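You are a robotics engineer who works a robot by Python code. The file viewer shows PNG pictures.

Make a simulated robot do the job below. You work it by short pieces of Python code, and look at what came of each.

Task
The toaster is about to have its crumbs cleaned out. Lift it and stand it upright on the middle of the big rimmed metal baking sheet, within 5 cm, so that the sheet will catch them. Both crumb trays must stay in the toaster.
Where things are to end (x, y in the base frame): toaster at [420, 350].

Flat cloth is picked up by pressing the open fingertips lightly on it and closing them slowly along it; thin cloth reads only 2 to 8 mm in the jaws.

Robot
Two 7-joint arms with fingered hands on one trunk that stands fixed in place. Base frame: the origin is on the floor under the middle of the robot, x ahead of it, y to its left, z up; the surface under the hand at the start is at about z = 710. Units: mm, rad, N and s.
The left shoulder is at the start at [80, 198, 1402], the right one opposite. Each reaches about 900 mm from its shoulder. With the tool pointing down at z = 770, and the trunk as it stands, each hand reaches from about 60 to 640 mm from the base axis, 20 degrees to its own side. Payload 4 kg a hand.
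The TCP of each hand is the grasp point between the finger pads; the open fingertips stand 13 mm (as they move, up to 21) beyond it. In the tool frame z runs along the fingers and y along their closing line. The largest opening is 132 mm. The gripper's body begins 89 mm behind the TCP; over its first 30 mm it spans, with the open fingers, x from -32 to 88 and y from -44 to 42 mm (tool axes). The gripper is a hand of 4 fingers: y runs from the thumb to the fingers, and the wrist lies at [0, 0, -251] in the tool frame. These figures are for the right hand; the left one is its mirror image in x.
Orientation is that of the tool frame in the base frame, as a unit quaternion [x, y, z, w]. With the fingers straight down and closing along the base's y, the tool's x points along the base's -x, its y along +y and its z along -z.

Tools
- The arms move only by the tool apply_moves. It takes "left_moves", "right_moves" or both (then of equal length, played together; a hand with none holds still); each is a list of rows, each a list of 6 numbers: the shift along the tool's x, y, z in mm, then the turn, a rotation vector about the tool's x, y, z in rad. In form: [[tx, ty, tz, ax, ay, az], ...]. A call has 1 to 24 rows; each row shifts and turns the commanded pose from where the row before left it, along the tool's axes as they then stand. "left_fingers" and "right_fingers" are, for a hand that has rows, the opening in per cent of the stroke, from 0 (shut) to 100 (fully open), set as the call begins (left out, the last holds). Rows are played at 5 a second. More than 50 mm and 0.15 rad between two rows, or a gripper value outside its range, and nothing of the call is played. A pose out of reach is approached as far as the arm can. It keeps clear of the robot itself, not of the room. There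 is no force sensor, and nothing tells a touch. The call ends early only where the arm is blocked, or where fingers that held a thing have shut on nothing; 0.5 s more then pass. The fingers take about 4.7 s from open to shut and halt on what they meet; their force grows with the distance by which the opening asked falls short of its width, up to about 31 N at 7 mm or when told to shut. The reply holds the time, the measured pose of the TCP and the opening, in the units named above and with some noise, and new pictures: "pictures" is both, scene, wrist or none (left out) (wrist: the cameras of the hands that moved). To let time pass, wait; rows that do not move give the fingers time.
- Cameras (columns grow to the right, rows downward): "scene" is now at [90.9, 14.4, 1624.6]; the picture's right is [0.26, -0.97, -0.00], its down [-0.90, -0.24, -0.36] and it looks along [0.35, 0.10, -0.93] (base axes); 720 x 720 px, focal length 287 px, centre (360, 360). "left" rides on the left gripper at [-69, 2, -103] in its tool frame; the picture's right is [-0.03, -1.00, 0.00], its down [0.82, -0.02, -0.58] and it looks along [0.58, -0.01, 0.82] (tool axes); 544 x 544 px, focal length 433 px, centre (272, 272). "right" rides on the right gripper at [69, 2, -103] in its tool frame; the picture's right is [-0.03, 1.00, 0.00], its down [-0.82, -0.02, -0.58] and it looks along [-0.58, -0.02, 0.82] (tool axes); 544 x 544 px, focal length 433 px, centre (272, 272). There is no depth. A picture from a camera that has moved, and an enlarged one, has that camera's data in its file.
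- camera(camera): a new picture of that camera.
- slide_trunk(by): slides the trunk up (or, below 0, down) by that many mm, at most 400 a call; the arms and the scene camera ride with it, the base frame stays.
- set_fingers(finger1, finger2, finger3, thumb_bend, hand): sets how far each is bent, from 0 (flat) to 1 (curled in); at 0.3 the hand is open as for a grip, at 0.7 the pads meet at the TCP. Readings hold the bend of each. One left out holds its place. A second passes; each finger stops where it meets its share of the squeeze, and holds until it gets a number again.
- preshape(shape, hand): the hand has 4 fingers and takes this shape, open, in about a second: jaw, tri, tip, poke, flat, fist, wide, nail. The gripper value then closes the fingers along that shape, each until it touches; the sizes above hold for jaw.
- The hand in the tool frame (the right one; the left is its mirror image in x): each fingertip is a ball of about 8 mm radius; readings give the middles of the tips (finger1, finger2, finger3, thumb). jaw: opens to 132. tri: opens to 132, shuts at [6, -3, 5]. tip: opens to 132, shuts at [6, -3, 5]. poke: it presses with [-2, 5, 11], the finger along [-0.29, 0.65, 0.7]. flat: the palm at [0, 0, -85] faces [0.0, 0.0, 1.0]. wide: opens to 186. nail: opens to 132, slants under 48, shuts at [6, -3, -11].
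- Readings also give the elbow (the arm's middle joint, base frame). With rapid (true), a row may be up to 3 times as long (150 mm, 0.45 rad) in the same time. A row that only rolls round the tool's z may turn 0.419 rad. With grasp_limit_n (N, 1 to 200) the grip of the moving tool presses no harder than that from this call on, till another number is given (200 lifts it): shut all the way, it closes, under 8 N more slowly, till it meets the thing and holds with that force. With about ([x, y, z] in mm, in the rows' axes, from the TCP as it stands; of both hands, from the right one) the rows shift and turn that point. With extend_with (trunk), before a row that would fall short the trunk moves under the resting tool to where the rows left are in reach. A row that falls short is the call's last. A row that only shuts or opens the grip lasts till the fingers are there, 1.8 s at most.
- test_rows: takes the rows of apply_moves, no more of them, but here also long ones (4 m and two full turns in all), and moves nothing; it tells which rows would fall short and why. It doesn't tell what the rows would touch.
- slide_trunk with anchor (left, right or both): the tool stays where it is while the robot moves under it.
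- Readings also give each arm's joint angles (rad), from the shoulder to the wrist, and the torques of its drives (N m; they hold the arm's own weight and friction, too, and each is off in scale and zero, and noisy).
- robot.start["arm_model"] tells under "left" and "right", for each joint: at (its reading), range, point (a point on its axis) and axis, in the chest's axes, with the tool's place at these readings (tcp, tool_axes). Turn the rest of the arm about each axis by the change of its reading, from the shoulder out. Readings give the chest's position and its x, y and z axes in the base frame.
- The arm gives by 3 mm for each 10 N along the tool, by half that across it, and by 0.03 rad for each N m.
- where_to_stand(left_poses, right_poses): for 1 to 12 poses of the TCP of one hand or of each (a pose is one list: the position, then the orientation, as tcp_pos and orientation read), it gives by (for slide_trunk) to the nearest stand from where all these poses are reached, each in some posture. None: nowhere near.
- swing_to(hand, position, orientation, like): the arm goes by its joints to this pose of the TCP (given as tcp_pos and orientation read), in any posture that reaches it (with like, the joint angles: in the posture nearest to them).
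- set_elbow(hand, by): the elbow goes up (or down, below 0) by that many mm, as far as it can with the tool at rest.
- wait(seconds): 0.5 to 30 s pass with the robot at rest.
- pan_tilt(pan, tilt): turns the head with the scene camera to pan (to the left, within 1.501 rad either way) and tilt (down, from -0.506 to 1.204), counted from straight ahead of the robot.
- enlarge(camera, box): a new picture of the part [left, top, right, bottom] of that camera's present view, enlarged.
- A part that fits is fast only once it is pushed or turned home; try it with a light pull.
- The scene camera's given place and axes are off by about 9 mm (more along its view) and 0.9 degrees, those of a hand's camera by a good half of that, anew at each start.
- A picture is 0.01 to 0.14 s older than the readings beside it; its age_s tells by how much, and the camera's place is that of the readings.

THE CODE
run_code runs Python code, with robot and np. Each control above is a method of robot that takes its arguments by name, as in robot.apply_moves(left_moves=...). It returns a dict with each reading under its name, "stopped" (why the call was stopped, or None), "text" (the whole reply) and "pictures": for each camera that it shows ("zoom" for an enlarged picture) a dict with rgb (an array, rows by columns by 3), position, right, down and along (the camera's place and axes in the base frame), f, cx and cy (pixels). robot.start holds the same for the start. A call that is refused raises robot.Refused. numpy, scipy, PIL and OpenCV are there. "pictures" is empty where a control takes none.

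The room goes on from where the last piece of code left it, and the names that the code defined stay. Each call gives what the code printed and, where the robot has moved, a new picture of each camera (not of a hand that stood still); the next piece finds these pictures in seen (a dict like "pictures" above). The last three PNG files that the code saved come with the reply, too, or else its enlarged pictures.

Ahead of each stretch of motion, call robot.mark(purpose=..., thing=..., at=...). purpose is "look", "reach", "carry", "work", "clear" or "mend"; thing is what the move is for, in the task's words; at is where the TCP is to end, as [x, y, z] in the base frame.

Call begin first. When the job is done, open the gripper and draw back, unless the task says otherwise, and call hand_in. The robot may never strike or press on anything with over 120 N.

Request:
begin()

```text
The code runs in /workdir/runs/start0.
clock: 0.0
left_tcp_pos: [320.3, 221.1, 986.7]
left_orientation: [0.001, 1.0, 0.0, 0.0]
left_opening: 131.9
left_shape: jaw
left_bend: [0.3, 0.3, 0.3, 0.3]
left_fingertips: [[-18.4, 73.8, 5.3], [18.5, 73.8, 4.9], [18.0, -74.7, 5.0], [-18.8, -73.8, 5.1]]
left_joint angles: [0.101, -1.066, 1.379, 1.597, 0.949, -2.454, 2.419]
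left_joint torques: [0.58, 1.48, 9.25, 6.86, -0.15, 0.05, 0.09]
left_elbow: [18.5, 190.2, 1171.6]
right_tcp_pos: [493.8, -498.2, 992.8]
right_orientation: [0.0, 1.0, 0.001, -0.001]
right_opening: 131.9
right_shape: jaw
right_bend: [0.3, 0.3, 0.3, 0.3]
right_fingertips: [[18.3, 73.8, 5.3], [-18.3, 73.6, 4.9], [-17.9, -73.4, 4.5], [18.1, -74.2, 4.9]]
right_joint angles: [0.628, 0.585, 0.037, 1.396, 1.984, 2.71, -0.215]
right_joint torques: [-0.37, 15.65, 12.33, 5.57, 0.27, -0.07, -0.03]
right_elbow: [258.9, -325.3, 1143.9]
trunk travel left (down, up): [-811.0, 29.0]
chest position: [2.3, -1.6, 1401.1]
chest axes: [[1.0, -0.0002, -0.0015], [0.0002, 1.0, 0.0009], [0.0015, -0.0009, 1.0]]
head pan, tilt: [0.265, 1.201]
at 0 s; pictures: scene, right, left
```

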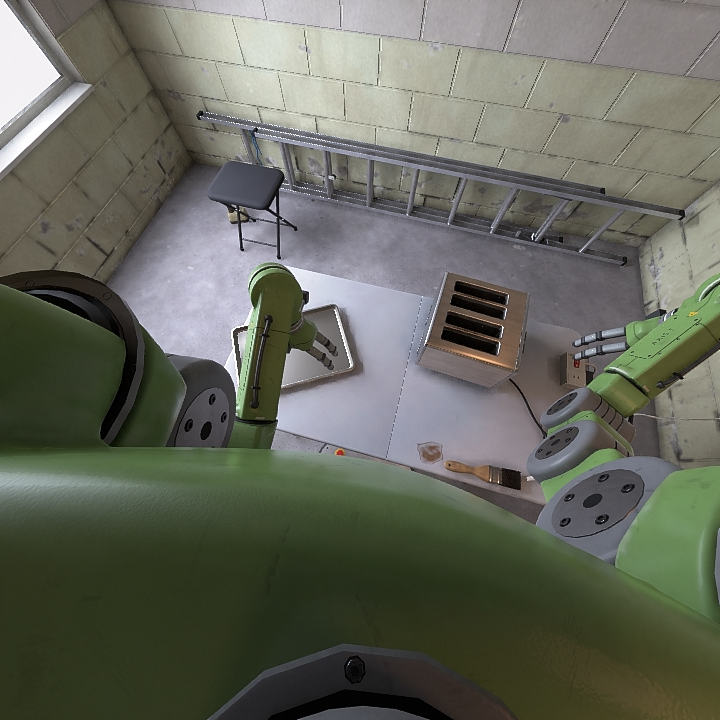

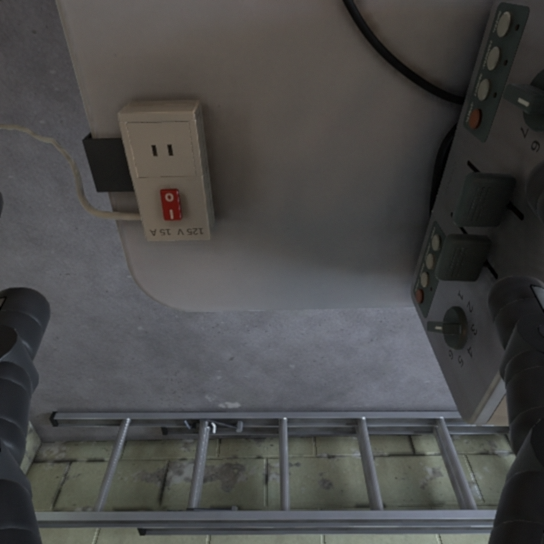

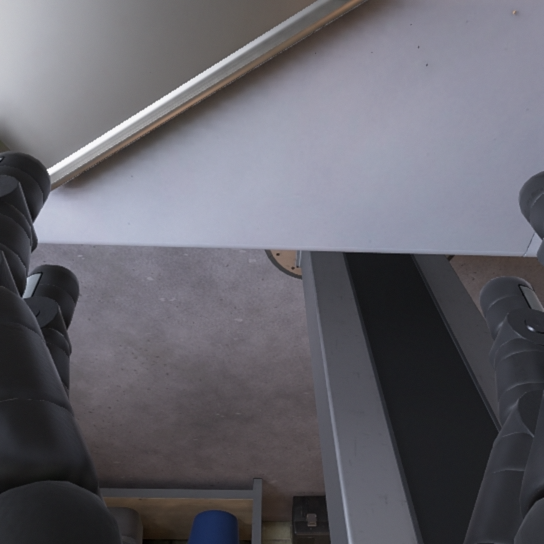

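```python
from PIL import Image
import json
print(robot.start.keys())
print(robot.start['arm_model'])
for k,v in robot.start['pictures'].items():
    print(k,{a:b for a,b in v.items() if a!='rgb'})
z1=robot.enlarge(camera='scene',box=[400,250,600,450])
z2=robot.enlarge(camera='scene',box=[210,250,410,450])
z3=robot.enlarge(camera='scene',box=[410,270,540,400])
print(z1['pictures'].keys())
```

```text
dict_keys(['stopped', 'text', 'clock', 'left_tcp_pos', 'left_orientation', 'left_opening', 'left_shape', 'left_bend', 'left_fingertips', 'left_joint angles', 'left_joint torques', 'left_elbow', 'right_tcp_pos', 'right_orientation', 'right_opening', 'right_shape', 'right_bend', 'right_fingertips', 'right_joint angles', 'right_joint torques', 'right_elbow', 'trunk travel left (down, up)', 'chest position', 'chest axes', 'head pan, tilt', 'pictures', 'arm_model'])
{'left': {'at': [0.10123, -1.0664, 1.37811, 1.59628, 0.94894, -2.45446, 2.41833], 'range': [[-1.8675, 1.8675], [-1.15192, 2.16421], [-0.45379, 1.65806], [0.03491, 2.56563], [-2.86234, 2.86234], [-2.86234, 2.86234], [-3.00197, 3.00197]], 'point': [[77.7, 198.9, 100.1], [77.8, 198.8, 0.1], [-68.3, 183.9, -81.3], [17.3, 192.4, -230.0], [120.8, 202.9, -231.5], [315.5, 222.8, -162.6], [315.7, 222.8, -232.6]], 'axis': [[-0.0015, 0.0009, 1.0], [0.1011, -0.9949, 0.0011], [0.1011, -0.9949, 0.0011], [0.1011, -0.9949, 0.0011], [-0.9383, -0.0957, -0.3323], [-0.6511, -0.5726, 0.4982], [-0.003, -0.0001, 1.0]], 'slides': [False, False, False, False, False, False, False], 'tcp': [316.3, 222.8, -413.9], 'tool_axes': [[-1.0, 0.0008, -0.003], [0.0008, 1.0, 0.0001], [0.003, 0.0001, -1.0]]}, 'right': {'at': [0.62797, 0.58434, 0.0363, 1.39591, 1.98444, 2.7098, -0.2145], 'range': [[-1.8675, 1.8675], [-1.15192, 2.16421], [-0.45379, 1.65806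], [0.03491, 2.56563], [-2.86234, 2.86234], [-2.86234, 2.86234], [-3.00197, 3.00197]], 'point': [[77.7, -196.2, 100.5], [77.8, -196.3, 0.4], [153.0, -250.8, -139.5], [256.0, -325.5, -254.9], [339.8, -386.4, -245.1], [491.2, -496.3, -155.3], [491.3, -496.4, -225.3]], 'axis': [[0.0015, -0.0009, -1.0], [-0.5875, -0.8092, -0.0002], [-0.5875, -0.8092, -0.0002], [-0.5875, -0.8092, -0.0002], [0.7294, -0.5297, 0.4329], [0.8471, -0.1848, -0.4982], [0.0021, -0.0009, -1.0]], 'slides': [False, False, False, False, False, False, False], 'tcp': [491.7, -496.5, -406.7], 'tool_axes': [[-1.0, 0.0001, -0.0021], [0.0001, 1.0, -0.0009], [0.0021, -0.0009, -1.0]]}}
scene {'position': array([  90.9,   14.4, 1624.6]), 'right': array([ 0.2619, -0.9651, -0.0013]), 'down': array([-0.9001, -0.2438, -0.3612]), 'along': array([ 0.3483,  0.0958, -0.9325]), 'f': 287.3, 'cx': 360.0, 'cy': 360.0, 'age_s': 0.086}
right {'position': array([ 425.3, -497.3, 1095.5]), 'right': array([0.0264, 0.9997, 0.0024]), 'down': array([ 0.8171, -0.0229,  0.5761]), 'along': array([ 0.5759, -0.0132, -0.8174]), 'f': 432.6, 'cx': 272.0, 'cy': 272.0, 'age_s': 0.09}
left {'position': array([ 388.4,  222.2, 1090.4]), 'right': array([ 0.0248, -0.9997, -0.0025]), 'down': array([-0.8159, -0.0217,  0.5777]), 'along': array([-0.5776, -0.0123, -0.8162]), 'f': 432.6, 'cx': 272.0, 'cy': 272.0, 'age_s': 0.096}
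dict_keys(['zoom'])
at 0 s; pictures: 002_zoom.png, 003_zoom.png, 004_zoom.png
```

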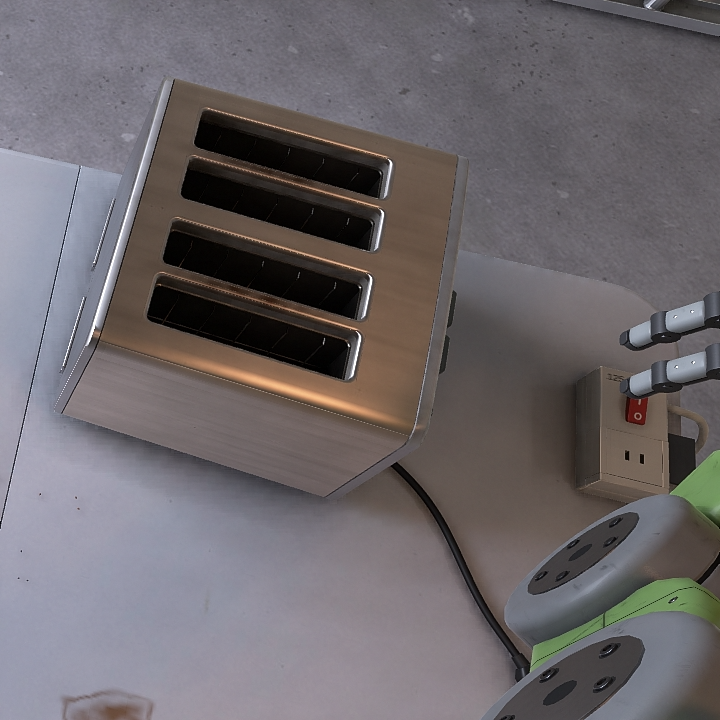

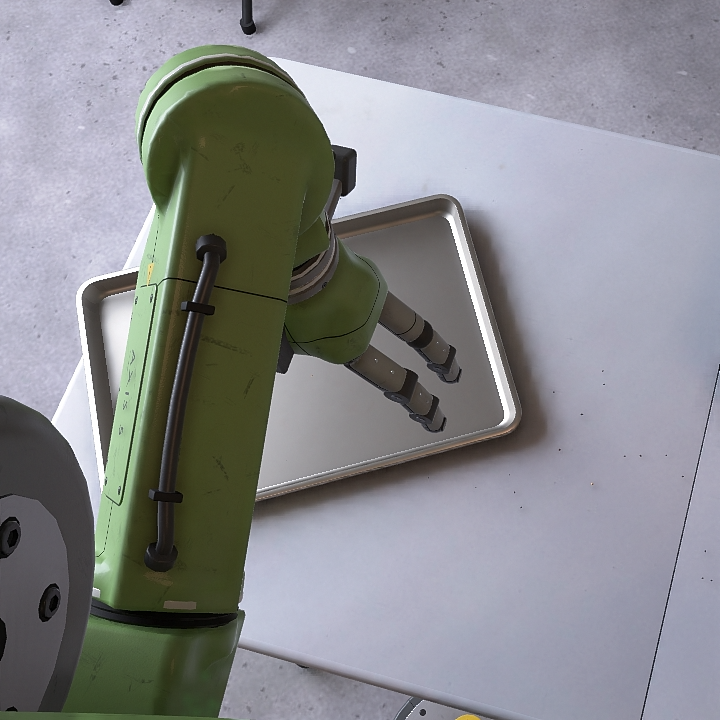

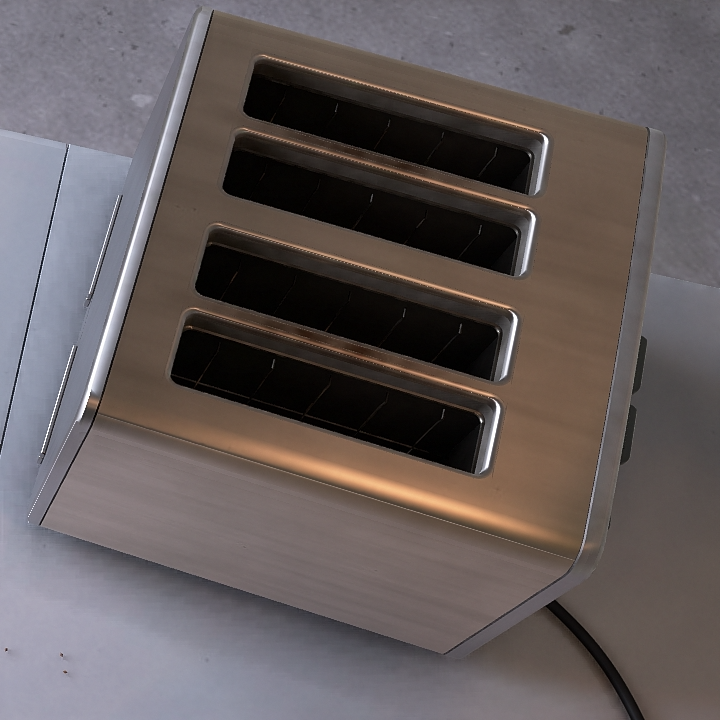

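```python
def ray(p,u,v):
    d=np.array(p['along'])+np.array(p['right'])*(u-p['cx'])/p['f']+np.array(p['down'])*(v-p['cy'])/p['f']
    return np.array(p['position']),d/np.linalg.norm(d)
def onz(p,u,v,z):
    o,d=ray(p,u,v); return o+d*(z-o[2])/d[2]
def proj(p,X):
    d=np.array(X,float)-p['position']; a=d@p['along']
    return np.array([p['cx']+p['f']*(d@p['right'])/a,p['cy']+p['f']*(d@p['down'])/a])
np.set_printoptions(precision=1,suppress=True)
Z1=z1['pictures']['zoom'];Z2=z2['pictures']['zoom'];Z3=z3['pictures']['zoom']
print({a:b for a,b in Z3.items() if a!='rgb'})
print('bottom',onz(Z3,28,522,715),onz(Z3,455,660,715))
for z in (880,890,900,910,920):
    print(z,[onz(Z3,u,v,z) for u,v in [(200,8),(665,132),(598,565),(85,412)]])
print('sheet',[onz(Z2,u,v,730) for u,v in [(75,280),(457,192),(525,428),(257,500)]])
print('table',[onz(Z2,u,v,710) for u,v in [(275,57),(718,155),(240,645),(50,420),(150,210)]])
print('cord',[onz(Z1,u,v,714) for u,v in [(395,465),(440,520),(480,600),(522,668)]])
print('box',[onz(Z1,u,v,710) for u,v in [(575,380),(575,490)]])
z4=robot.enlarge(camera='scene',box=[400,370,620,520])
z5=robot.enlarge(camera='right',box=[272,0,544,272])
z6=robot.enlarge(camera='right',box=[300,180,544,440])
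```

```text
{'position': array([  90.9,   14.4, 1624.6]), 'right': array([ 0.3, -1. , -0. ]), 'down': array([-0.9, -0.2, -0.4]), 'along': array([ 0.3,  0.1, -0.9]), 'f': 1591.2, 'cx': -276.9, 'cy': 498.5, 'age_s': 0.086}
bottom [464.4 -75.5 715. ] [ 444.9 -335.3  715. ]
880 [array([729.2, -92.8, 880. ]), array([ 713.4, -352.9,  880. ]), array([ 447.9, -335. ,  880. ]), array([463.4, -75.7, 880. ])]
890 [array([720.6, -91.4, 890. ]), array([ 705., -348.,  890.]), array([ 443.1, -330.3,  890. ]), array([458.4, -74.5, 890. ])]
900 [array([712.1, -89.9, 900. ]), array([ 696.7, -343. ,  900. ]), array([ 438.3, -325.7,  900. ]), array([453.4, -73.2, 900. ])]
910 [array([703.5, -88.5, 910. ]), array([ 688.3, -338.1,  910. ]), array([ 433.5, -321. ,  910. ]), array([448.4, -72. , 910. ])]
920 [array([694.9, -87.1, 920. ]), array([ 679.9, -333.2,  920. ]), array([ 428.7, -316.3,  920. ]), array([443.4, -70.8, 920. ])]
sheet [array([423.6, 573.4, 730. ]), array([615.3, 244.3, 730. ]), array([391.1, 111.3, 730. ]), array([262.8, 324.2, 730. ])]
table [array([738.5, 489.8, 710. ]), array([740.9,  -0.1, 710. ]), array([140.8, 298.9, 710. ]), array([288.7, 546.8, 710. ]), array([524.9, 545.6, 710. ])]
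cord [array([ 494.9, -388.4,  714. ]), array([ 452.9, -431.7,  714. ]), array([ 388.9, -470.2,  714. ]), array([ 339.1, -507.8,  714. ])]
box [array([ 627.4, -548.8,  710. ]), array([ 515.5, -550.9,  710. ])]
at 0 s; pictures: 005_zoom.png, 006_zoom.png, 007_zoom.png
```

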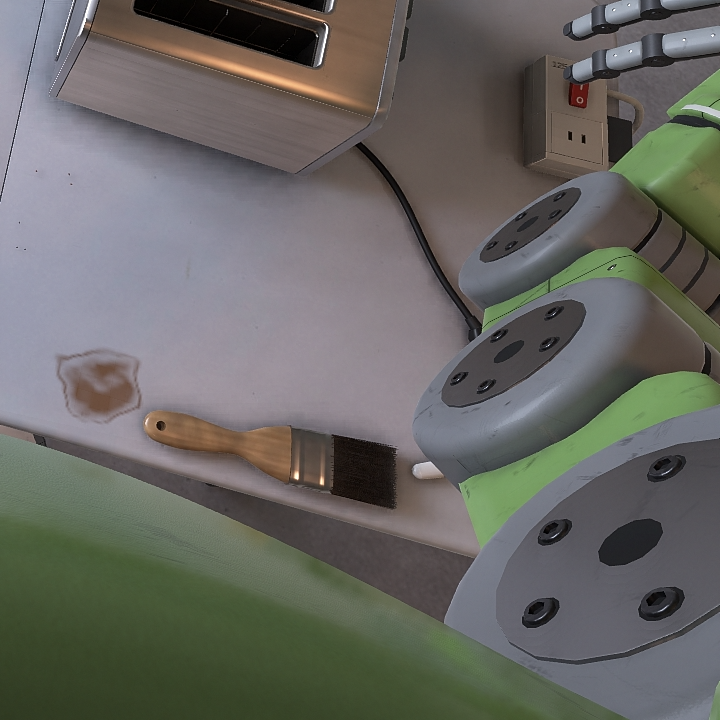

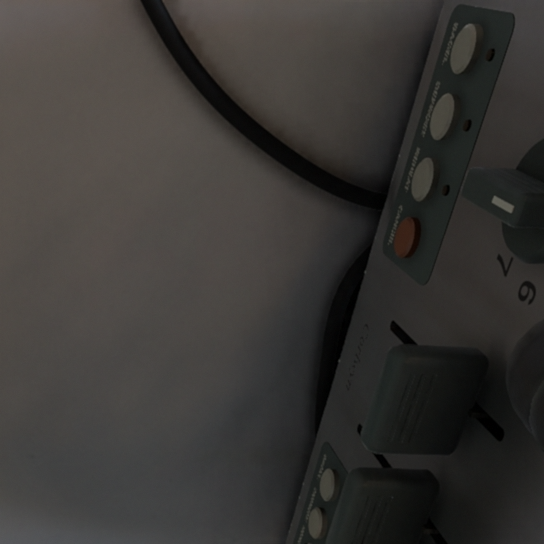

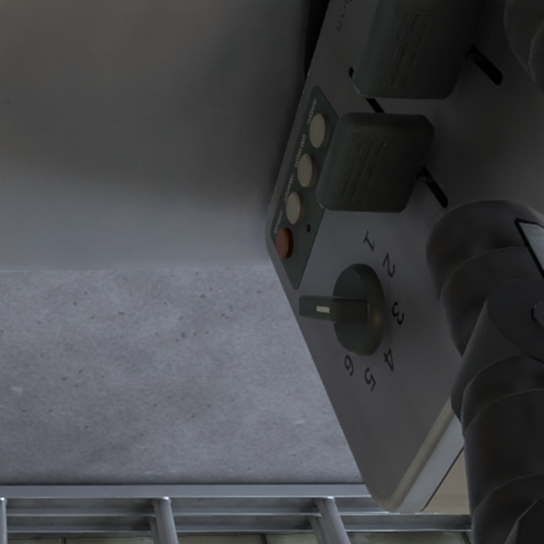

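```python
z7=robot.enlarge(camera='scene',box=[260,285,380,405])
z8=robot.enlarge(camera='scene',box=[205,300,325,420])
z9=robot.enlarge(camera='scene',box=[530,300,650,420])
Z7=z7['pictures']['zoom'];Z8=z8['pictures']['zoom'];Z9=z9['pictures']['zoom']
```

```text
at 0 s; pictures: 008_zoom.png, 009_zoom.png, 010_zoom.png
```

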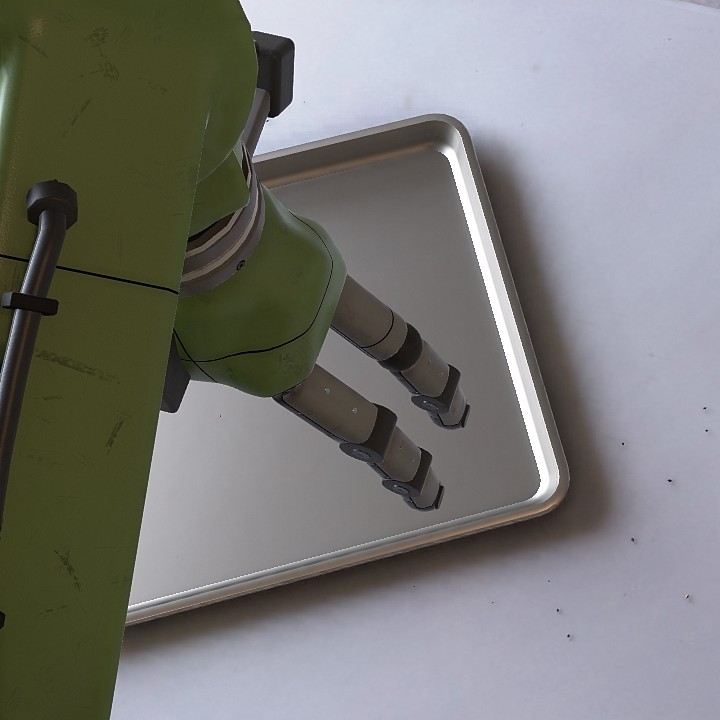

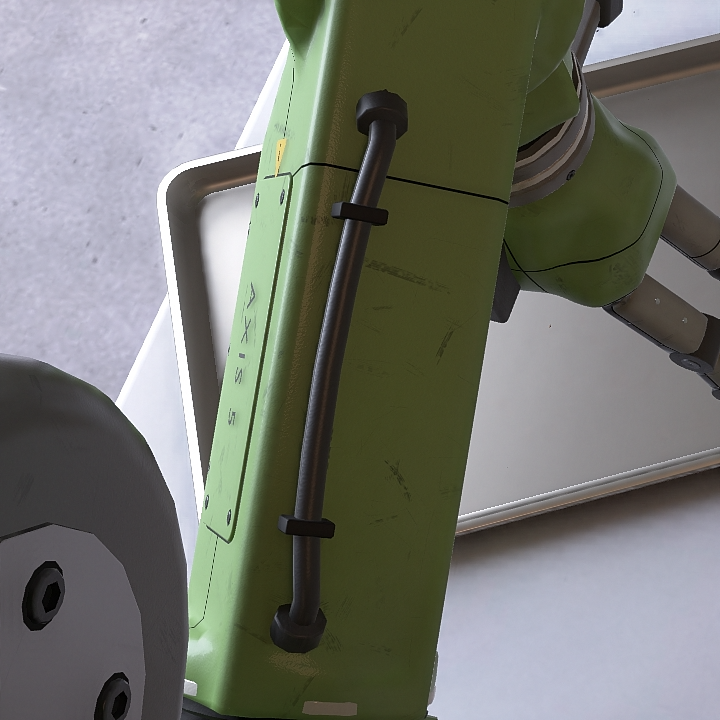

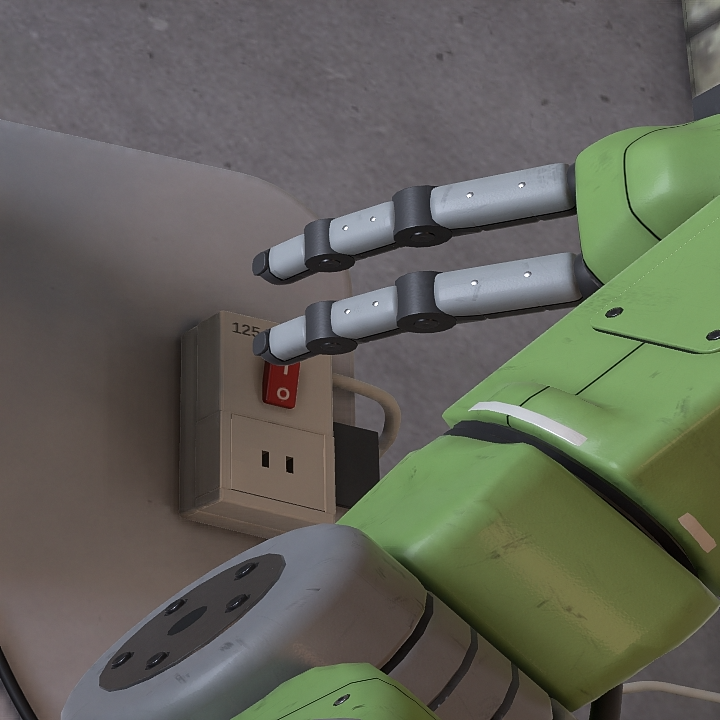

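```python
from scipy.spatial.transform import Rotation as R
from scipy.optimize import least_squares
S=robot.start
def tips(r,h):
    return np.array(r[h+'_tcp_pos'])+R.from_quat(r[h+'_orientation']).apply(np.array(r[h+'_fingertips']))
tl=tips(S,'left');tr=tips(S,'right')
print(tl,tr)
print([proj(Z7,t) for t in tl]); print([proj(Z9,t) for t in tr])
def tri(obs):
    A=np.zeros((3,3));b=np.zeros(3)
    for p,u,v in obs:
        o,d=ray(p,u,v);M=np.eye(3)-np.outer(d,d);A+=M;b+=M@o
    X=np.linalg.solve(A,b)
    return X,[round(float(np.linalg.norm(np.cross(X-ray(p,u,v)[0],ray(p,u,v)[1]))),1) for p,u,v in obs]
PR=S['pictures']['right'];PL=S['pictures']['left'];PS=S['pictures']['scene']
print('slot a',tri([(Z9,266,459),(PR,170,150)]),'slot b',tri([(Z9,290,465),(PR,154.5,150.5)]))
print('O',tri([(Z9,283,394),(PR,170,197)]))
print('crumb',tri([(Z7,688,597),(PL,516,12)]),tri([(Z7,568,636),(PL,427,65)]),tri([(Z7,558,610),(PL,418,46)]))
za=robot.enlarge(camera='right',box=[90,80,270,260]);ZA=za['pictures']['zoom']
zb=robot.enlarge(camera='left',box=[364,0,544,180]);ZB=zb['pictures']['zoom']
zc=robot.enlarge(camera='right',box=[364,0,544,180]);ZC=zc['pictures']['zoom']
```

```text
[[338.8 294.9 981.4]
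 [301.9 294.9 981.8]
 [302.2 146.4 981.7]
 [339.  147.3 981.6]] [[ 475.5 -424.4  987.7]
 [ 512.1 -424.6  988. ]
 [ 511.7 -571.6  988.1]
 [ 475.7 -572.4  987.8]]
[array([104.6, 306.8]), array([ 71.3, 385.5]), array([420.9, 474.8]), array([446. , 392.2])]
[array([299.6, 337. ]), array([300.3, 255.9]), array([685.2, 344.9]), array([694.3, 428.6])]
slot a (array([ 555.3, -589.4,  722.1]), [0.9, 0.9]) slot b (array([ 556.3, -603.7,  719.8]), [1.0, 1.0])
O (array([ 597.2, -596.2,  725.1]), [0.8, 0.8])
crumb (array([363.3,  38.1, 707.7]), [1.4, 1.4]) (array([324.8,  96.3, 705.4]), [1.2, 1.2]) (array([338.2, 105.9, 703.2]), [1.1, 1.1])
at 0 s; pictures: 011_zoom.png, 012_zoom.png, 013_zoom.png
```

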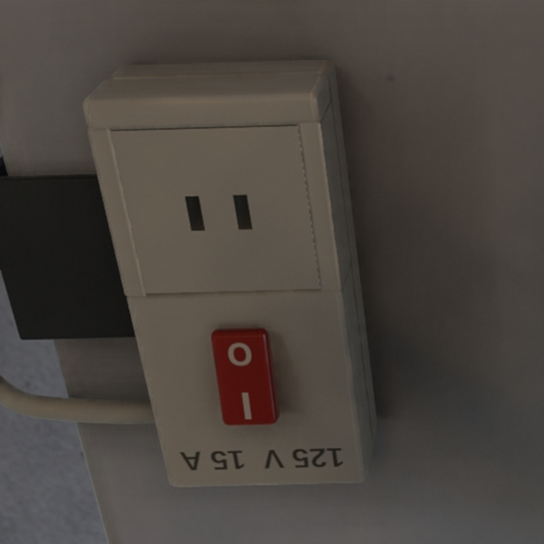

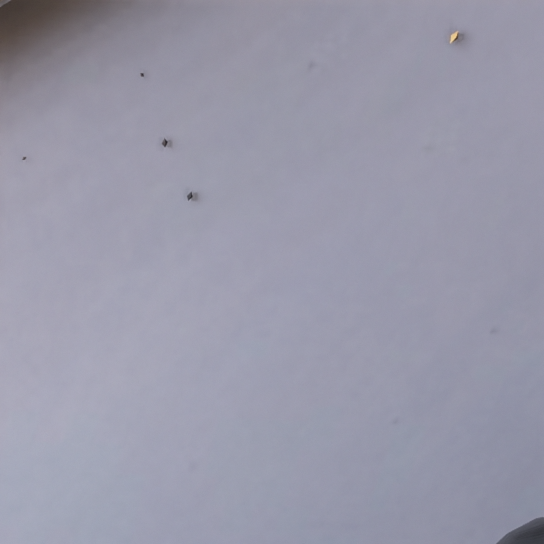

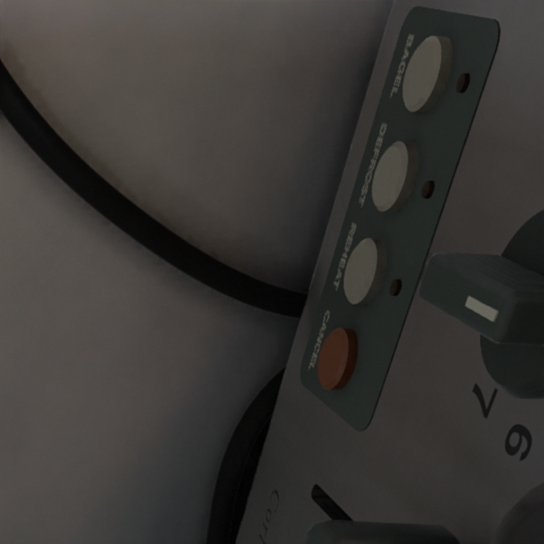

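```python
print([proj(PL,t) for t in tl]); print([proj(PR,t) for t in tr])
def corr(p,c):
    # c: 3 shift (camera axes, mm), 3 rot (camera axes, deg)
    M=np.array([p['right'],p['down'],p['along']]).T
    M=R.from_matrix(M).as_matrix()
    M2=M@R.from_rotvec(np.radians(c[3:])).as_matrix()
    q=dict(p);q['position']=np.array(p['position'])+M@c[:3];q['right'],q['down'],q['along']=M2.T
    return q
known=[('s',Z9,tr[0],(274,345),4),('s',Z9,tr[1],(274,264),4),('s',Z7,tl[2],(423,490),4),('s',Z7,tl[3],(449,409),4)]
pts=[([('s',Z9,266,459),('r',ZA,242.5,212)],None),([('s',Z9,290,465),('r',ZA,195,213)],None),([('s',Z9,283,394),('r',ZA,240,355)],None),
([('s',Z7,688,597),('l',ZB,455,37)],1),([('s',Z7,568,636),('l',ZB,190,196)],1),([('s',Z7,558,610),('l',ZB,165,143)],1),([('s',Z7,549,581),('l',ZB,142,75)],1),
([('s',Z9,179,514),('r',ZA,335,66)],0),([('s',Z9,231,488),('r',ZA,298,126)],None),([('s',Z9,324,508),('r',ZA,108,130)],None)]
X0=[tri([(p,u,v) for _,p,u,v in o])[0] for o,_ in pts]
def res(x):
    C={'s':x[0:6],'r':x[6:12],'l':x[12:18]};zt=x[18];X=x[19:].reshape(-1,3);r=[]
    r+=list(C['s']/[5,5,8,.55,.55,.55])+list(C['r']/[3,3,4,.3,.3,.3])+list(C['l']/[3,3,4,.3,.3,.3])+[(zt-710)/4]
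    for c,p,P,uv,s in known: r+=list((proj(corr(p,C[c]),P)-uv)/s)
    for (o,h),P in zip(pts,X):
        for c,p,u,v in o: r+=list((proj(corr(p,C[c]),P)-(u,v))/1.5)
        if h is not None: r.append((P[2]-zt-h)/(1 if h else 3))
    return np.array(r)
sol=least_squares(res,np.r_[np.zeros(18),710,np.ravel(X0)])
np.set_printoptions(precision=2,suppress=True)
print(sol.cost,sol.x[:19]);print(sol.x[19:].reshape(-1,3))
CS,CR,CL=sol.x[:6],sol.x[6:12],sol.x[12:18];ZT=sol.x[18]
c3=corr(Z3,CS);c7=corr(Z7,CS);c8=corr(Z8,CS)
print('bottom',onz(c3,28,522,ZT+12),onz(c3,455,660,ZT+12))
for z in (880,890,900,910):
    print(z,[onz(c3,u,v,z) for u,v in [(213,10),(649,128),(576,560),(97,413)]])
print('seam bottom',onz(c3,41,525,ZT+14),onz(c3,443,655,ZT+14))
zr=ZT+24
print('far rim',onz(c7,255,157,zr),onz(c7,425,114,zr),onz(c8,185,162,zr))
print('right rim',onz(c7,470,137,zr),onz(c7,568,470,zr))
print('near rim',onz(c7,545,514,zr),onz(c7,128,625,zr))
print('left rim',onz(c8,157,200,zr),onz(c8,195,520,zr))
print('floor',onz(c7,275,189,ZT+1),onz(c7,432,151,ZT+1),onz(c7,450,165,ZT+1),onz(c7,540,480,ZT+1),onz(c7,525,501,ZT+1),onz(c7,130,606,ZT+1),onz(c8,201,210,ZT+1),onz(c8,220,390,ZT+1))
```

```text
[array([ -0.8, 182.6]), array([ 37.6, 291.5]), array([501.1, 300.6]), array([542.5, 195.6])]
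[array([547.6, 187.1]), array([508.1, 295.2]), array([ 46.4, 304.6]), array([  0.8, 201.8])]
7.109411130058514 [ -2.89  -2.98 -10.79   0.23   0.25   0.35   0.17  -0.22   6.01  -0.03
   0.06  -0.04  -0.1    0.54  -2.77   0.03   0.07   0.01 712.72]
[[ 546.53 -580.75  750.65]
 [ 546.6  -593.5   750.25]
 [ 585.33 -586.79  755.53]
 [ 365.83   39.33  713.53]
 [ 328.01   97.16  713.69]
 [ 340.45  106.57  713.82]
 [ 355.59  115.78  713.75]
 [ 518.86 -557.59  715.01]
 [ 524.94 -563.17  749.63]
 [ 525.16 -612.16  748.78]]
bottom [467.09 -76.84 724.72] [ 445.69 -337.44  724.72]
880 [array([ 742.35, -105.24,  880.  ]), array([ 724.33, -353.85,  880.  ]), array([ 452.86, -331.07,  880.  ]), array([471.58, -84.28, 880.  ])]
890 [array([ 733.71, -103.62,  890.  ]), array([ 715.93, -348.95,  890.  ]), array([ 448.05, -326.47,  890.  ]), array([466.52, -82.94, 890.  ])]
900 [array([ 725.06, -102.01,  900.  ]), array([ 707.52, -344.04,  900.  ]), array([ 443.23, -321.86,  900.  ]), array([461.46, -81.6 , 900.  ])]
910 [array([ 716.42, -100.39,  910.  ]), array([ 699.12, -339.14,  910.  ]), array([ 438.42, -317.26,  910.  ]), array([456.39, -80.26, 910.  ])]
seam bottom [466.36 -84.67 726.72] [ 446.18 -329.53  726.72]
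far rim [559.68 354.47 736.72] [614.45 264.57 736.72] [439.03 560.36 736.72]
right rim [605.93 233.65 736.72] [413.77 120.37 736.72]
near rim [385.46 125.86 736.72] [267.14 326.18 736.72]
left rim [411.86 565.97 736.72] [238.78 466.51 736.72]
floor [553.51 343.98 713.72] [603.6  259.03 713.72] [596.93 245.47 713.72] [412.11 136.87 713.72] [397.68 141.7  713.72] [282.23 336.85 713.72] [420.66 551.99 713.72] [317.51 495.38 713.72]
at 0 s; pictures: none, as the robot has not moved
```

```python
import cv2
def rectify(p,O,U,V,ur,vr,s=3):
    us=np.arange(ur[0],ur[1],1/s);vs=np.arange(vr[1],vr[0],-1/s)
    uu,vv=np.meshgrid(us,vs)
    X=np.array(O)+uu[...,None]*np.array(U)+vv[...,None]*np.array(V)-p['position']
    a=X@p['along'];mx=p['cx']+p['f']*(X@p['right'])/a-.5;my=p['cy']+p['f']*(X@p['down'])/a-.5
    mx[a<=0]=-1
    im=cv2.remap(np.ascontiguousarray(p['rgb']).astype(np.uint8),mx.astype('f4'),my.astype('f4'),cv2.INTER_CUBIC)
    return im
def grid(im,ur,vr,s,step=20,gain=1):
    im=np.clip(im.astype(float)*gain,0,255).astype(np.uint8);o=im.copy()
    for u in np.arange(np.ceil(ur[0]/step)*step,ur[1],step):
        x=int((u-ur[0])*s);cv2.line(o,(x,0),(x,im.shape[0]),(0,255,255),1)
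    for v in np.arange(np.ceil(vr[0]/step)*step,vr[1],step):
        y=int((vr[1]-v)*s);cv2.line(o,(0,y),(im.shape[1],y),(0,255,255),1)
    im=cv2.addWeighted(im,.8,o,.2,0)
    for u in np.arange(np.ceil(ur[0]/step)*step,ur[1],step): cv2.putText(im,str(int(u)),(int((u-ur[0])*s)+2,12),0,.4,(255,255,0),1)
    for v in np.arange(np.ceil(vr[0]/step)*step,vr[1],step): cv2.putText(im,str(int(v)),(2,int((vr[1]-v)*s)-2),0,.4,(255,255,0),1)
    return im
yaw=np.radians(-4.6);U=np.array([np.cos(yaw),np.sin(yaw),0]);N=np.array([-np.sin(yaw),np.cos(yaw),0]);EZ=np.array([0,0,1.])
cr=corr(PR,CR);cl=corr(PL,CL)
O=np.array([445.7,-337.4,0])
im=rectify(cr,O,U,EZ,(-20,310),(690,930));Image.fromarray(grid(im,(-20,310),(690,930),3,gain=2.2)).save('front.png')
im=rectify(c3,O+EZ*903,U,N,(-30,300),(-50,290));Image.fromarray(grid(im,(-30,300),(-50,290),3,gain=1.2)).save('top.png')
im=rectify(c3,O,-N,EZ,(-290,40),(690,930));Image.fromarray(grid(im,(-290,40),(690,930),3,gain=1.4)).save('side.png')
```

```text
at 0 s; pictures: front.png, top.png, side.png
```

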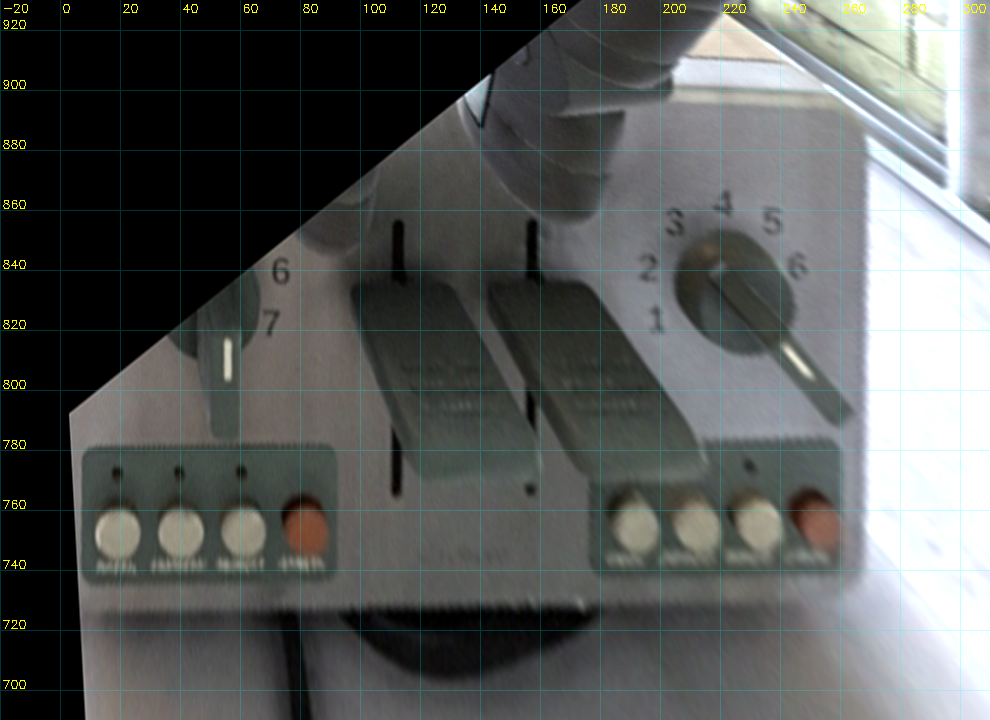

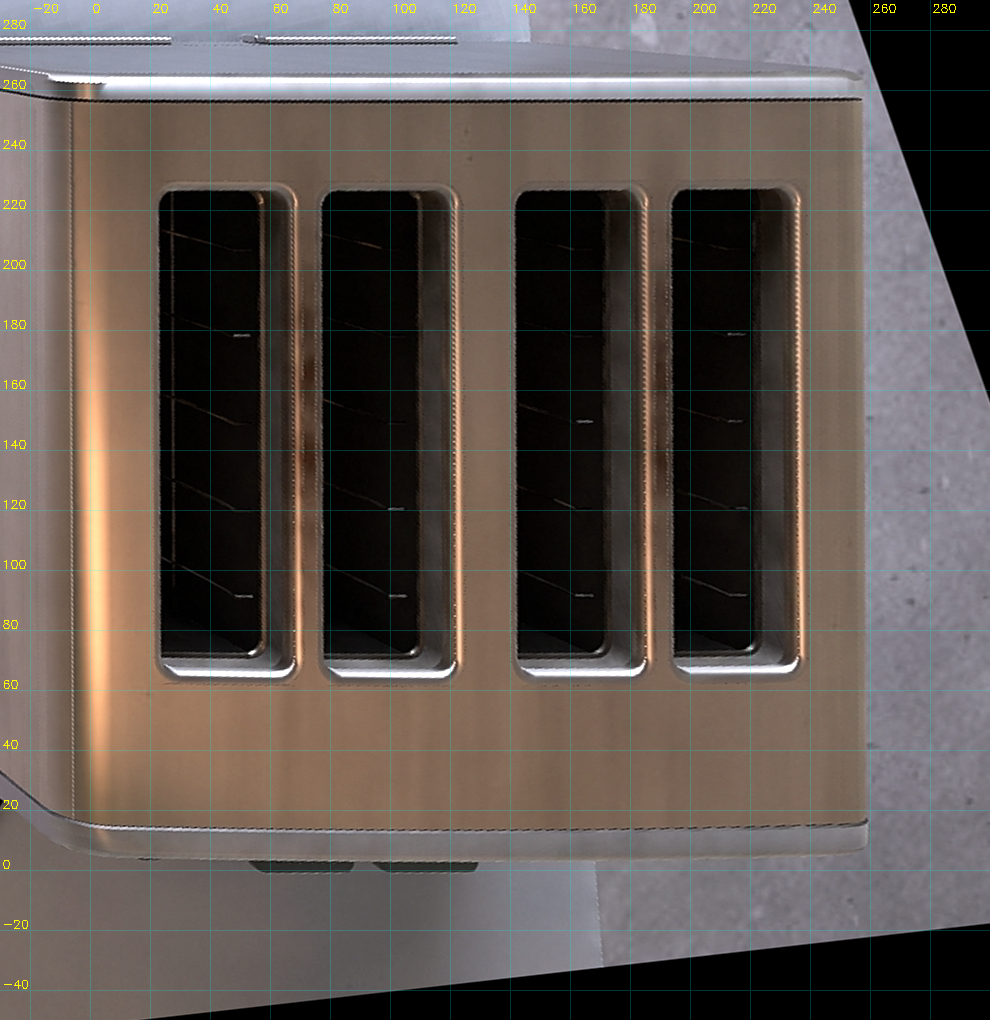

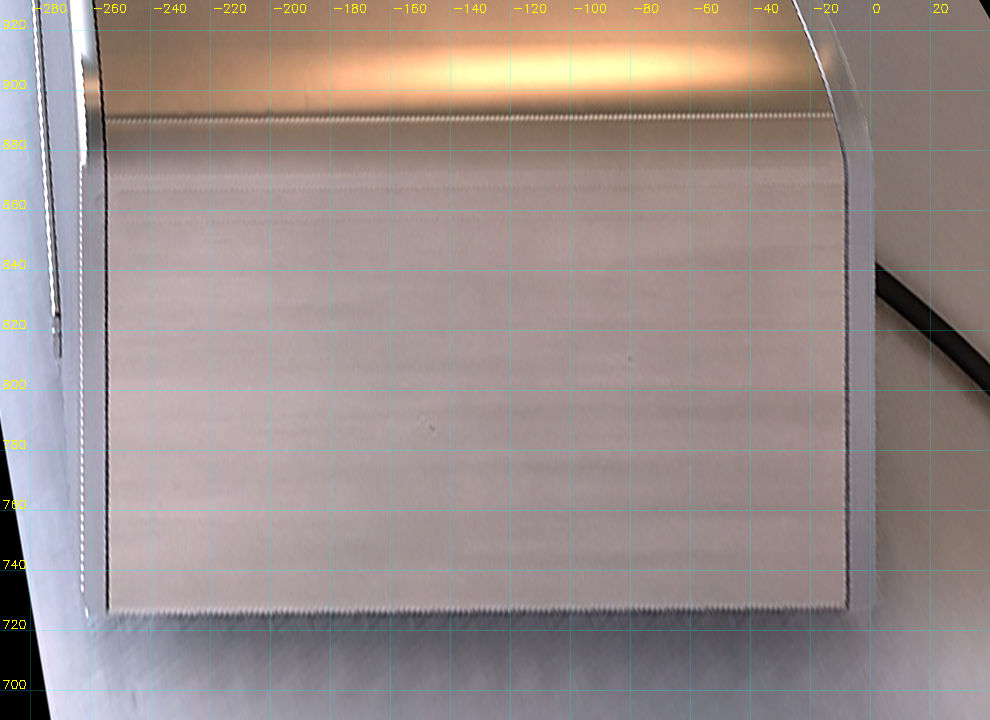

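```python
AM=S['arm_model']
def fk(h,q,allp=False):
    m=AM[h];Rm=np.eye(3);t=np.zeros(3);P=[]
    for i in range(7):
        a=np.array(m['axis'][i]);a=a/np.linalg.norm(a);p=np.array(m['point'][i])
        P.append(Rm@p+t)
        Ri=R.from_rotvec(a*(q[i]-m['at'][i])).as_matrix()
        t=Rm@(p-Ri@p)+t;Rm=Rm@Ri
    T=np.array(m['tool_axes']).T
    out=(Rm@np.array(m['tcp'])+t,Rm@T)
    return out+(np.array(P),) if allp else out
C0=O+U*134+N*131.5;C0[2]=0;print(C0)
C1=np.array([416,346,0.]);DY=np.radians(35.2)
def Rz(a): return R.from_rotvec([0,0,a]).as_matrix()
def toolR(h,th,ph):
    # toaster frame: x=U,y=N. th: angle of tool from the face normal; ph: lean direction (0 = down, 90 = forward)
    s=1 if h=='right' else -1
    n=np.array([0,s,0.]);l=np.array([np.sin(ph),0,-np.cos(ph)])
    z=n*np.cos(th)+l*np.sin(th); up=n*np.sin(th)-l*np.cos(th)  # camera side
    x=up*s; y=np.cross(z,x)
    return np.array([x,y,z]).T
def pose(h,C,yw,th,ph,zc=865,gap=0):
    s=1 if h=='right' else -1
    return C+Rz(yw)@np.array([0,-s*(132.5+15+gap),zc]),Rz(yw)@toolR(h,th,ph)
def pl(p): return list(map(float,p[0]))+list(map(float,R.from_matrix(p[1]).as_quat()))
for th in (0,15,30,45,60):
  for ph in ((0,) if th==0 else (0,30,60,90)):
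    a=np.radians([th,ph]);out=[]
    for h in('left','right'):
        ps=[pl(pose(h,C0,yaw,*a)),pl(pose(h,C1,yaw+DY,*a,zc=875))]
        for p in ps:
            r=robot.where_to_stand(**{h+'_poses':[p]});out.append(r.get('by',r['text']))
    print(th,ph,out)
print(r)
```

```text
[ 589.81 -217.07    0.  ]
0 0 [-500.0, -600.0, None, -500.0]
15 0 [-400.0, None, None, -400.0]
15 30 [-400.0, -600.0, None, -400.0]
15 60 [-400.0, -500.0, -500.0, -500.0]
15 90 [-400.0, -400.0, -500.0, -500.0]
30 0 [-400.0, -100.0, None, -400.0]
30 30 [-300.0, -200.0, -400.0, -300.0]
30 60 [-200.0, -200.0, -400.0, -300.0]
30 90 [-300.0, -200.0, -500.0, -300.0]
45 0 [-300.0, -200.0, -300.0, -300.0]
45 30 [-200.0, -100.0, -400.0, -200.0]
45 60 [-100.0, -100.0, -300.0, -200.0]
45 90 [-200.0, -200.0, -300.0, -200.0]
60 0 [-300.0, -100.0, -300.0, -300.0]
60 30 [-100.0, 0.0, -200.0, -100.0]
60 60 [-100.0, 0.0, -200.0, -100.0]
60 90 [-200.0, -100.0, -200.0, -200.0]
{'stopped': None, 'text': 'by: -200.0', 'by': -200.0, 'pictures': {}}
at 0 s; pictures: scene
```

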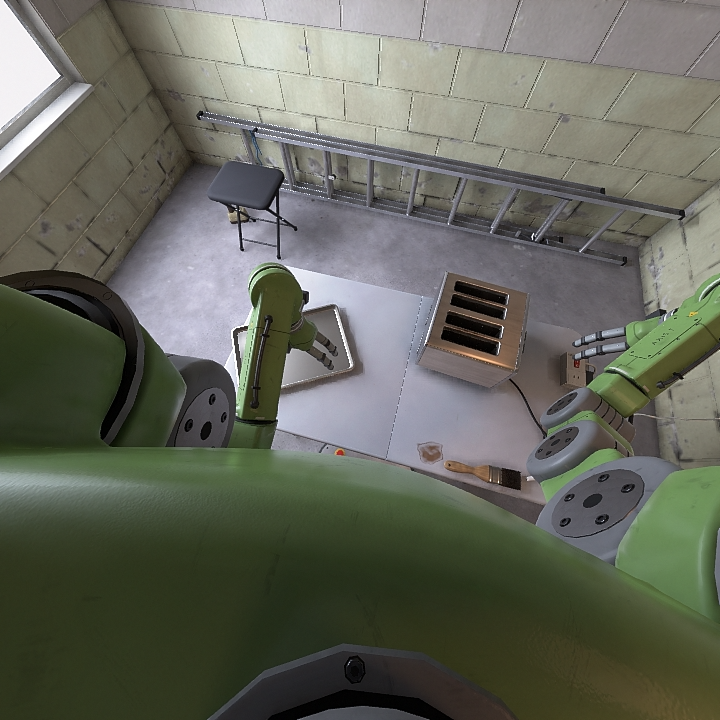

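```python
CH=np.array(S['chest position'])
def ik(h,P,Rm,dz,q0,q3=None):
    lo,hi=np.array(AM[h]['range']).T
    tgt=P-CH-[0,0,dz];q3=q0[2] if q3 is None else q3
    def f(q):
        p,r=fk(h,q)
        return np.r_[p-tgt,300*R.from_matrix(r@Rm.T).as_rotvec(),0.5*(q[2]-q3)]
    s=least_squares(f,np.clip(q0,lo+1e-3,hi-1e-3),bounds=(lo,hi),max_nfev=60)
    return s.x,np.linalg.norm(s.fun[:6])
FL=np.diag([-1.,-1,1])
def interp(a,b,n):
    rv=R.from_matrix(b[1]@a[1].T).as_rotvec()
    return [(a[0]+(b[0]-a[0])*t,R.from_rotvec(rv*t).as_matrix()@a[1]) for t in np.linspace(0,1,n+1)[1:]]
def cur(r,h): return np.array(r[h+'_tcp_pos']),R.from_quat(r[h+'_orientation']).as_matrix()
def trial(h,th,ph,flip,dz):
    a=np.radians([th,ph]);F=FL if flip else np.eye(3)
    st=cur(S,h);st=(st[0]+[0,0,max(dz,-50)],st[1]);q=np.array(S[h+'_joint angles'])
    g=pose(h,C0,yaw,*a);g=(g[0],g[1]@F)
    for p in interp(st,g,5): q,e=ik(h,*p,dz,q)
    print(h,th,ph,flip,dz)
    for t in (0,.25,.5,.75,1):
        g=pose(h,C0+(C1-C0)*t,yaw+DY*t,*a,zc=865+(0 if t==0 else 10 if t==1 else 60));q,e=ik(h,g[0],g[1]@F,dz,q)
        if t in(0,.5,1): print('   ',t,q,round(e,1),(fk(h,q,True)[2][3]+CH+[0,0,dz]).round())
for args in [('right',45,0,1,-300),('right',45,0,0,-300),('right',55,0,1,-270),('right',45,20,1,-300),('right',45,45,1,-260),('left',45,0,1,-300),('left',40,30,1,-300),('left',40,30,0,-300),('left',45,45,1,-260)]: trial(*args)
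```

```text
right 45 0 1 -300
    0 [ 0.62  0.81  0.85  0.03  2.67  2.78 -1.52] 0.0 [ 313. -363. 1039.]
    0.5 [ 0.11  0.31  1.56  0.06  2.7   2.86 -1.26] 0.0 [ 280. -220. 1027.]
    1 [-0.49  1.02 -0.21  1.34  2.86  2.7  -0.75] 9.1 [336. -63. 923.]
right 45 0 0 -300
    0 [0.62 0.8  0.83 0.11 2.6  2.86 1.56] 0.0 [ 313. -363. 1029.]
    0.5 [0.11 0.31 1.56 0.06 2.7  2.86 1.88] 0.0 [ 280. -220. 1027.]
    1 [-0.49  1.02 -0.21  1.34  2.86  2.7   2.39] 9.1 [336. -63. 923.]
right 55 0 1 -270
    0 [ 0.57  0.69  1.    0.03  2.66  2.6  -1.39] 0.0 [ 308. -343. 1059.]
    0.5 [ 0.04  0.24  1.56  0.19  2.52  2.86 -1.26] 0.0 [ 275. -207. 1041.]
    1 [-0.54  0.63  0.71  0.63  2.86  2.43 -0.68] 0.0 [312. -58. 994.]
right 45 20 1 -300
    0 [ 0.67  0.48  0.81  0.71  2.86  2.78 -1.53] 0.0 [ 274. -353.  940.]
    0.5 [ 0.16  0.11  1.15  1.03  2.86  2.85 -1.2 ] 0.0 [ 267. -227.  917.]
    1 [-0.51  0.87 -0.21  1.7   2.86  2.58 -0.77] 36.7 [307. -72. 881.]
right 45 45 1 -260
    0 [ 0.73  0.74 -0.21  1.68  2.86  2.86 -1.75] 66.9 [ 251. -350.  891.]
    0.5 [ 0.17  0.6  -0.21  2.2   2.86  2.86 -1.29] 56.4 [ 268. -231.  861.]
    1 [-0.6   0.63 -0.21  2.04  2.86  2.22 -0.71] 91.5 [245. -85. 867.]
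left 45 0 1 -300
    0 [-0.1  -0.19  1.63  0.03  1.51 -1.38  3.  ] 201.8 [219. 183. 951.]
    0.5 [ 0.58 -0.22  1.66  0.03  1.69 -1.95  3.  ] 255.8 [193. 270. 950.]
    1 [ 1.28 -0.16  1.66  0.03  1.57 -2.25  3.  ] 205.1 [122. 335. 960.]
left 40 30 1 -300
    0 [-0.11 -0.09  1.66  0.03  1.46 -1.4   3.  ] 64.4 [232. 180. 970.]
    0.5 [ 0.62 -1.15  1.66  1.29  1.71 -1.75  3.  ] 136.4 [ 48. 173. 903.]
    1 [ 1.33 -0.13  1.66  0.03  1.92 -2.36  3.  ] 107.7 [115. 341. 964.]
left 40 30 0 -300
    0 [-0.15 -0.07  1.66  0.2   1.34 -1.58  0.28] 0.0 [234. 174. 973.]
    0.5 [ 0.59 -0.66  1.66  1.22  2.   -2.43  0.87] 0.0 [129. 230. 908.]
    1 [ 1.33 -0.37  1.66  0.65  2.38 -2.86  0.76] 15.6 [107. 304. 932.]
left 45 45 1 -260
    0 [-0.18 -0.34  1.66  0.37  1.23 -1.22  3.  ] 14.7 [194. 177. 976.]
    0.5 [ 0.63 -1.15  1.66  1.36  1.62 -1.76  3.  ] 51.7 [ 48. 173. 943.]
    1 [ 1.4  -0.64  1.66  0.73  1.95 -2.3   3.  ] 39.4 [ 91. 257. 949.]
at 0 s; pictures: none, as the robot has not moved
```

```python
def rot(a,t): return R.from_rotvec(np.array(a)*t).as_matrix()
ZC0={}
for h in ('left','right'):
    m=AM[h];Rm=np.eye(3);A=[]
    for i in range(7):
        a=np.array(m['axis'][i]);a/=np.linalg.norm(a);A.append(Rm@a);Rm=Rm@rot(a,-m['at'][i])
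    p,r,P=fk(h,np.zeros(7),True);ZC0[h]=(np.array(A),P,p,r)
    print(h);print(np.array(A));print(P,p);print(r)
```

```text
left
[[-0.    0.    1.  ]
 [ 0.   -1.    0.  ]
 [ 0.   -1.    0.  ]
 [ 0.   -1.    0.  ]
 [-0.    0.    1.  ]
 [-0.   -0.87  0.5 ]
 [-0.    0.    1.  ]]
[[  77.7   198.9   100.1 ]
 [  77.8   198.81    0.1 ]
 [  78.11  198.68 -167.81]
 [ 114.39  198.49 -335.72]
 [  78.57  198.38 -433.4 ]
 [  78.92  198.24 -640.89]
 [  79.03  198.17 -710.89]] [  79.3   197.94 -892.19]
[[-0.  1.  0.]
 [ 1.  0. -0.]
 [-0.  0. -1.]]
right
[[ 0.   -0.   -1.  ]
 [-0.   -1.    0.  ]
 [-0.   -1.    0.  ]
 [-0.   -1.    0.  ]
 [ 0.   -0.   -1.  ]
 [ 0.   -0.87 -0.5 ]
 [ 0.   -0.   -1.  ]]
[[  77.7  -196.2   100.5 ]
 [  77.82 -196.33    0.4 ]
 [  78.06 -196.42 -167.52]
 [ 114.42 -196.52 -335.4 ]
 [  78.57 -196.65 -433.09]
 [  78.91 -196.88 -640.61]
 [  78.98 -196.91 -710.61]] [  79.34 -197.1  -892.01]
[[ 0.  1.  0.]
 [ 1. -0. -0.]
 [-0.  0. -1.]]
at 0 s; pictures: none, as the robot has not moved
```

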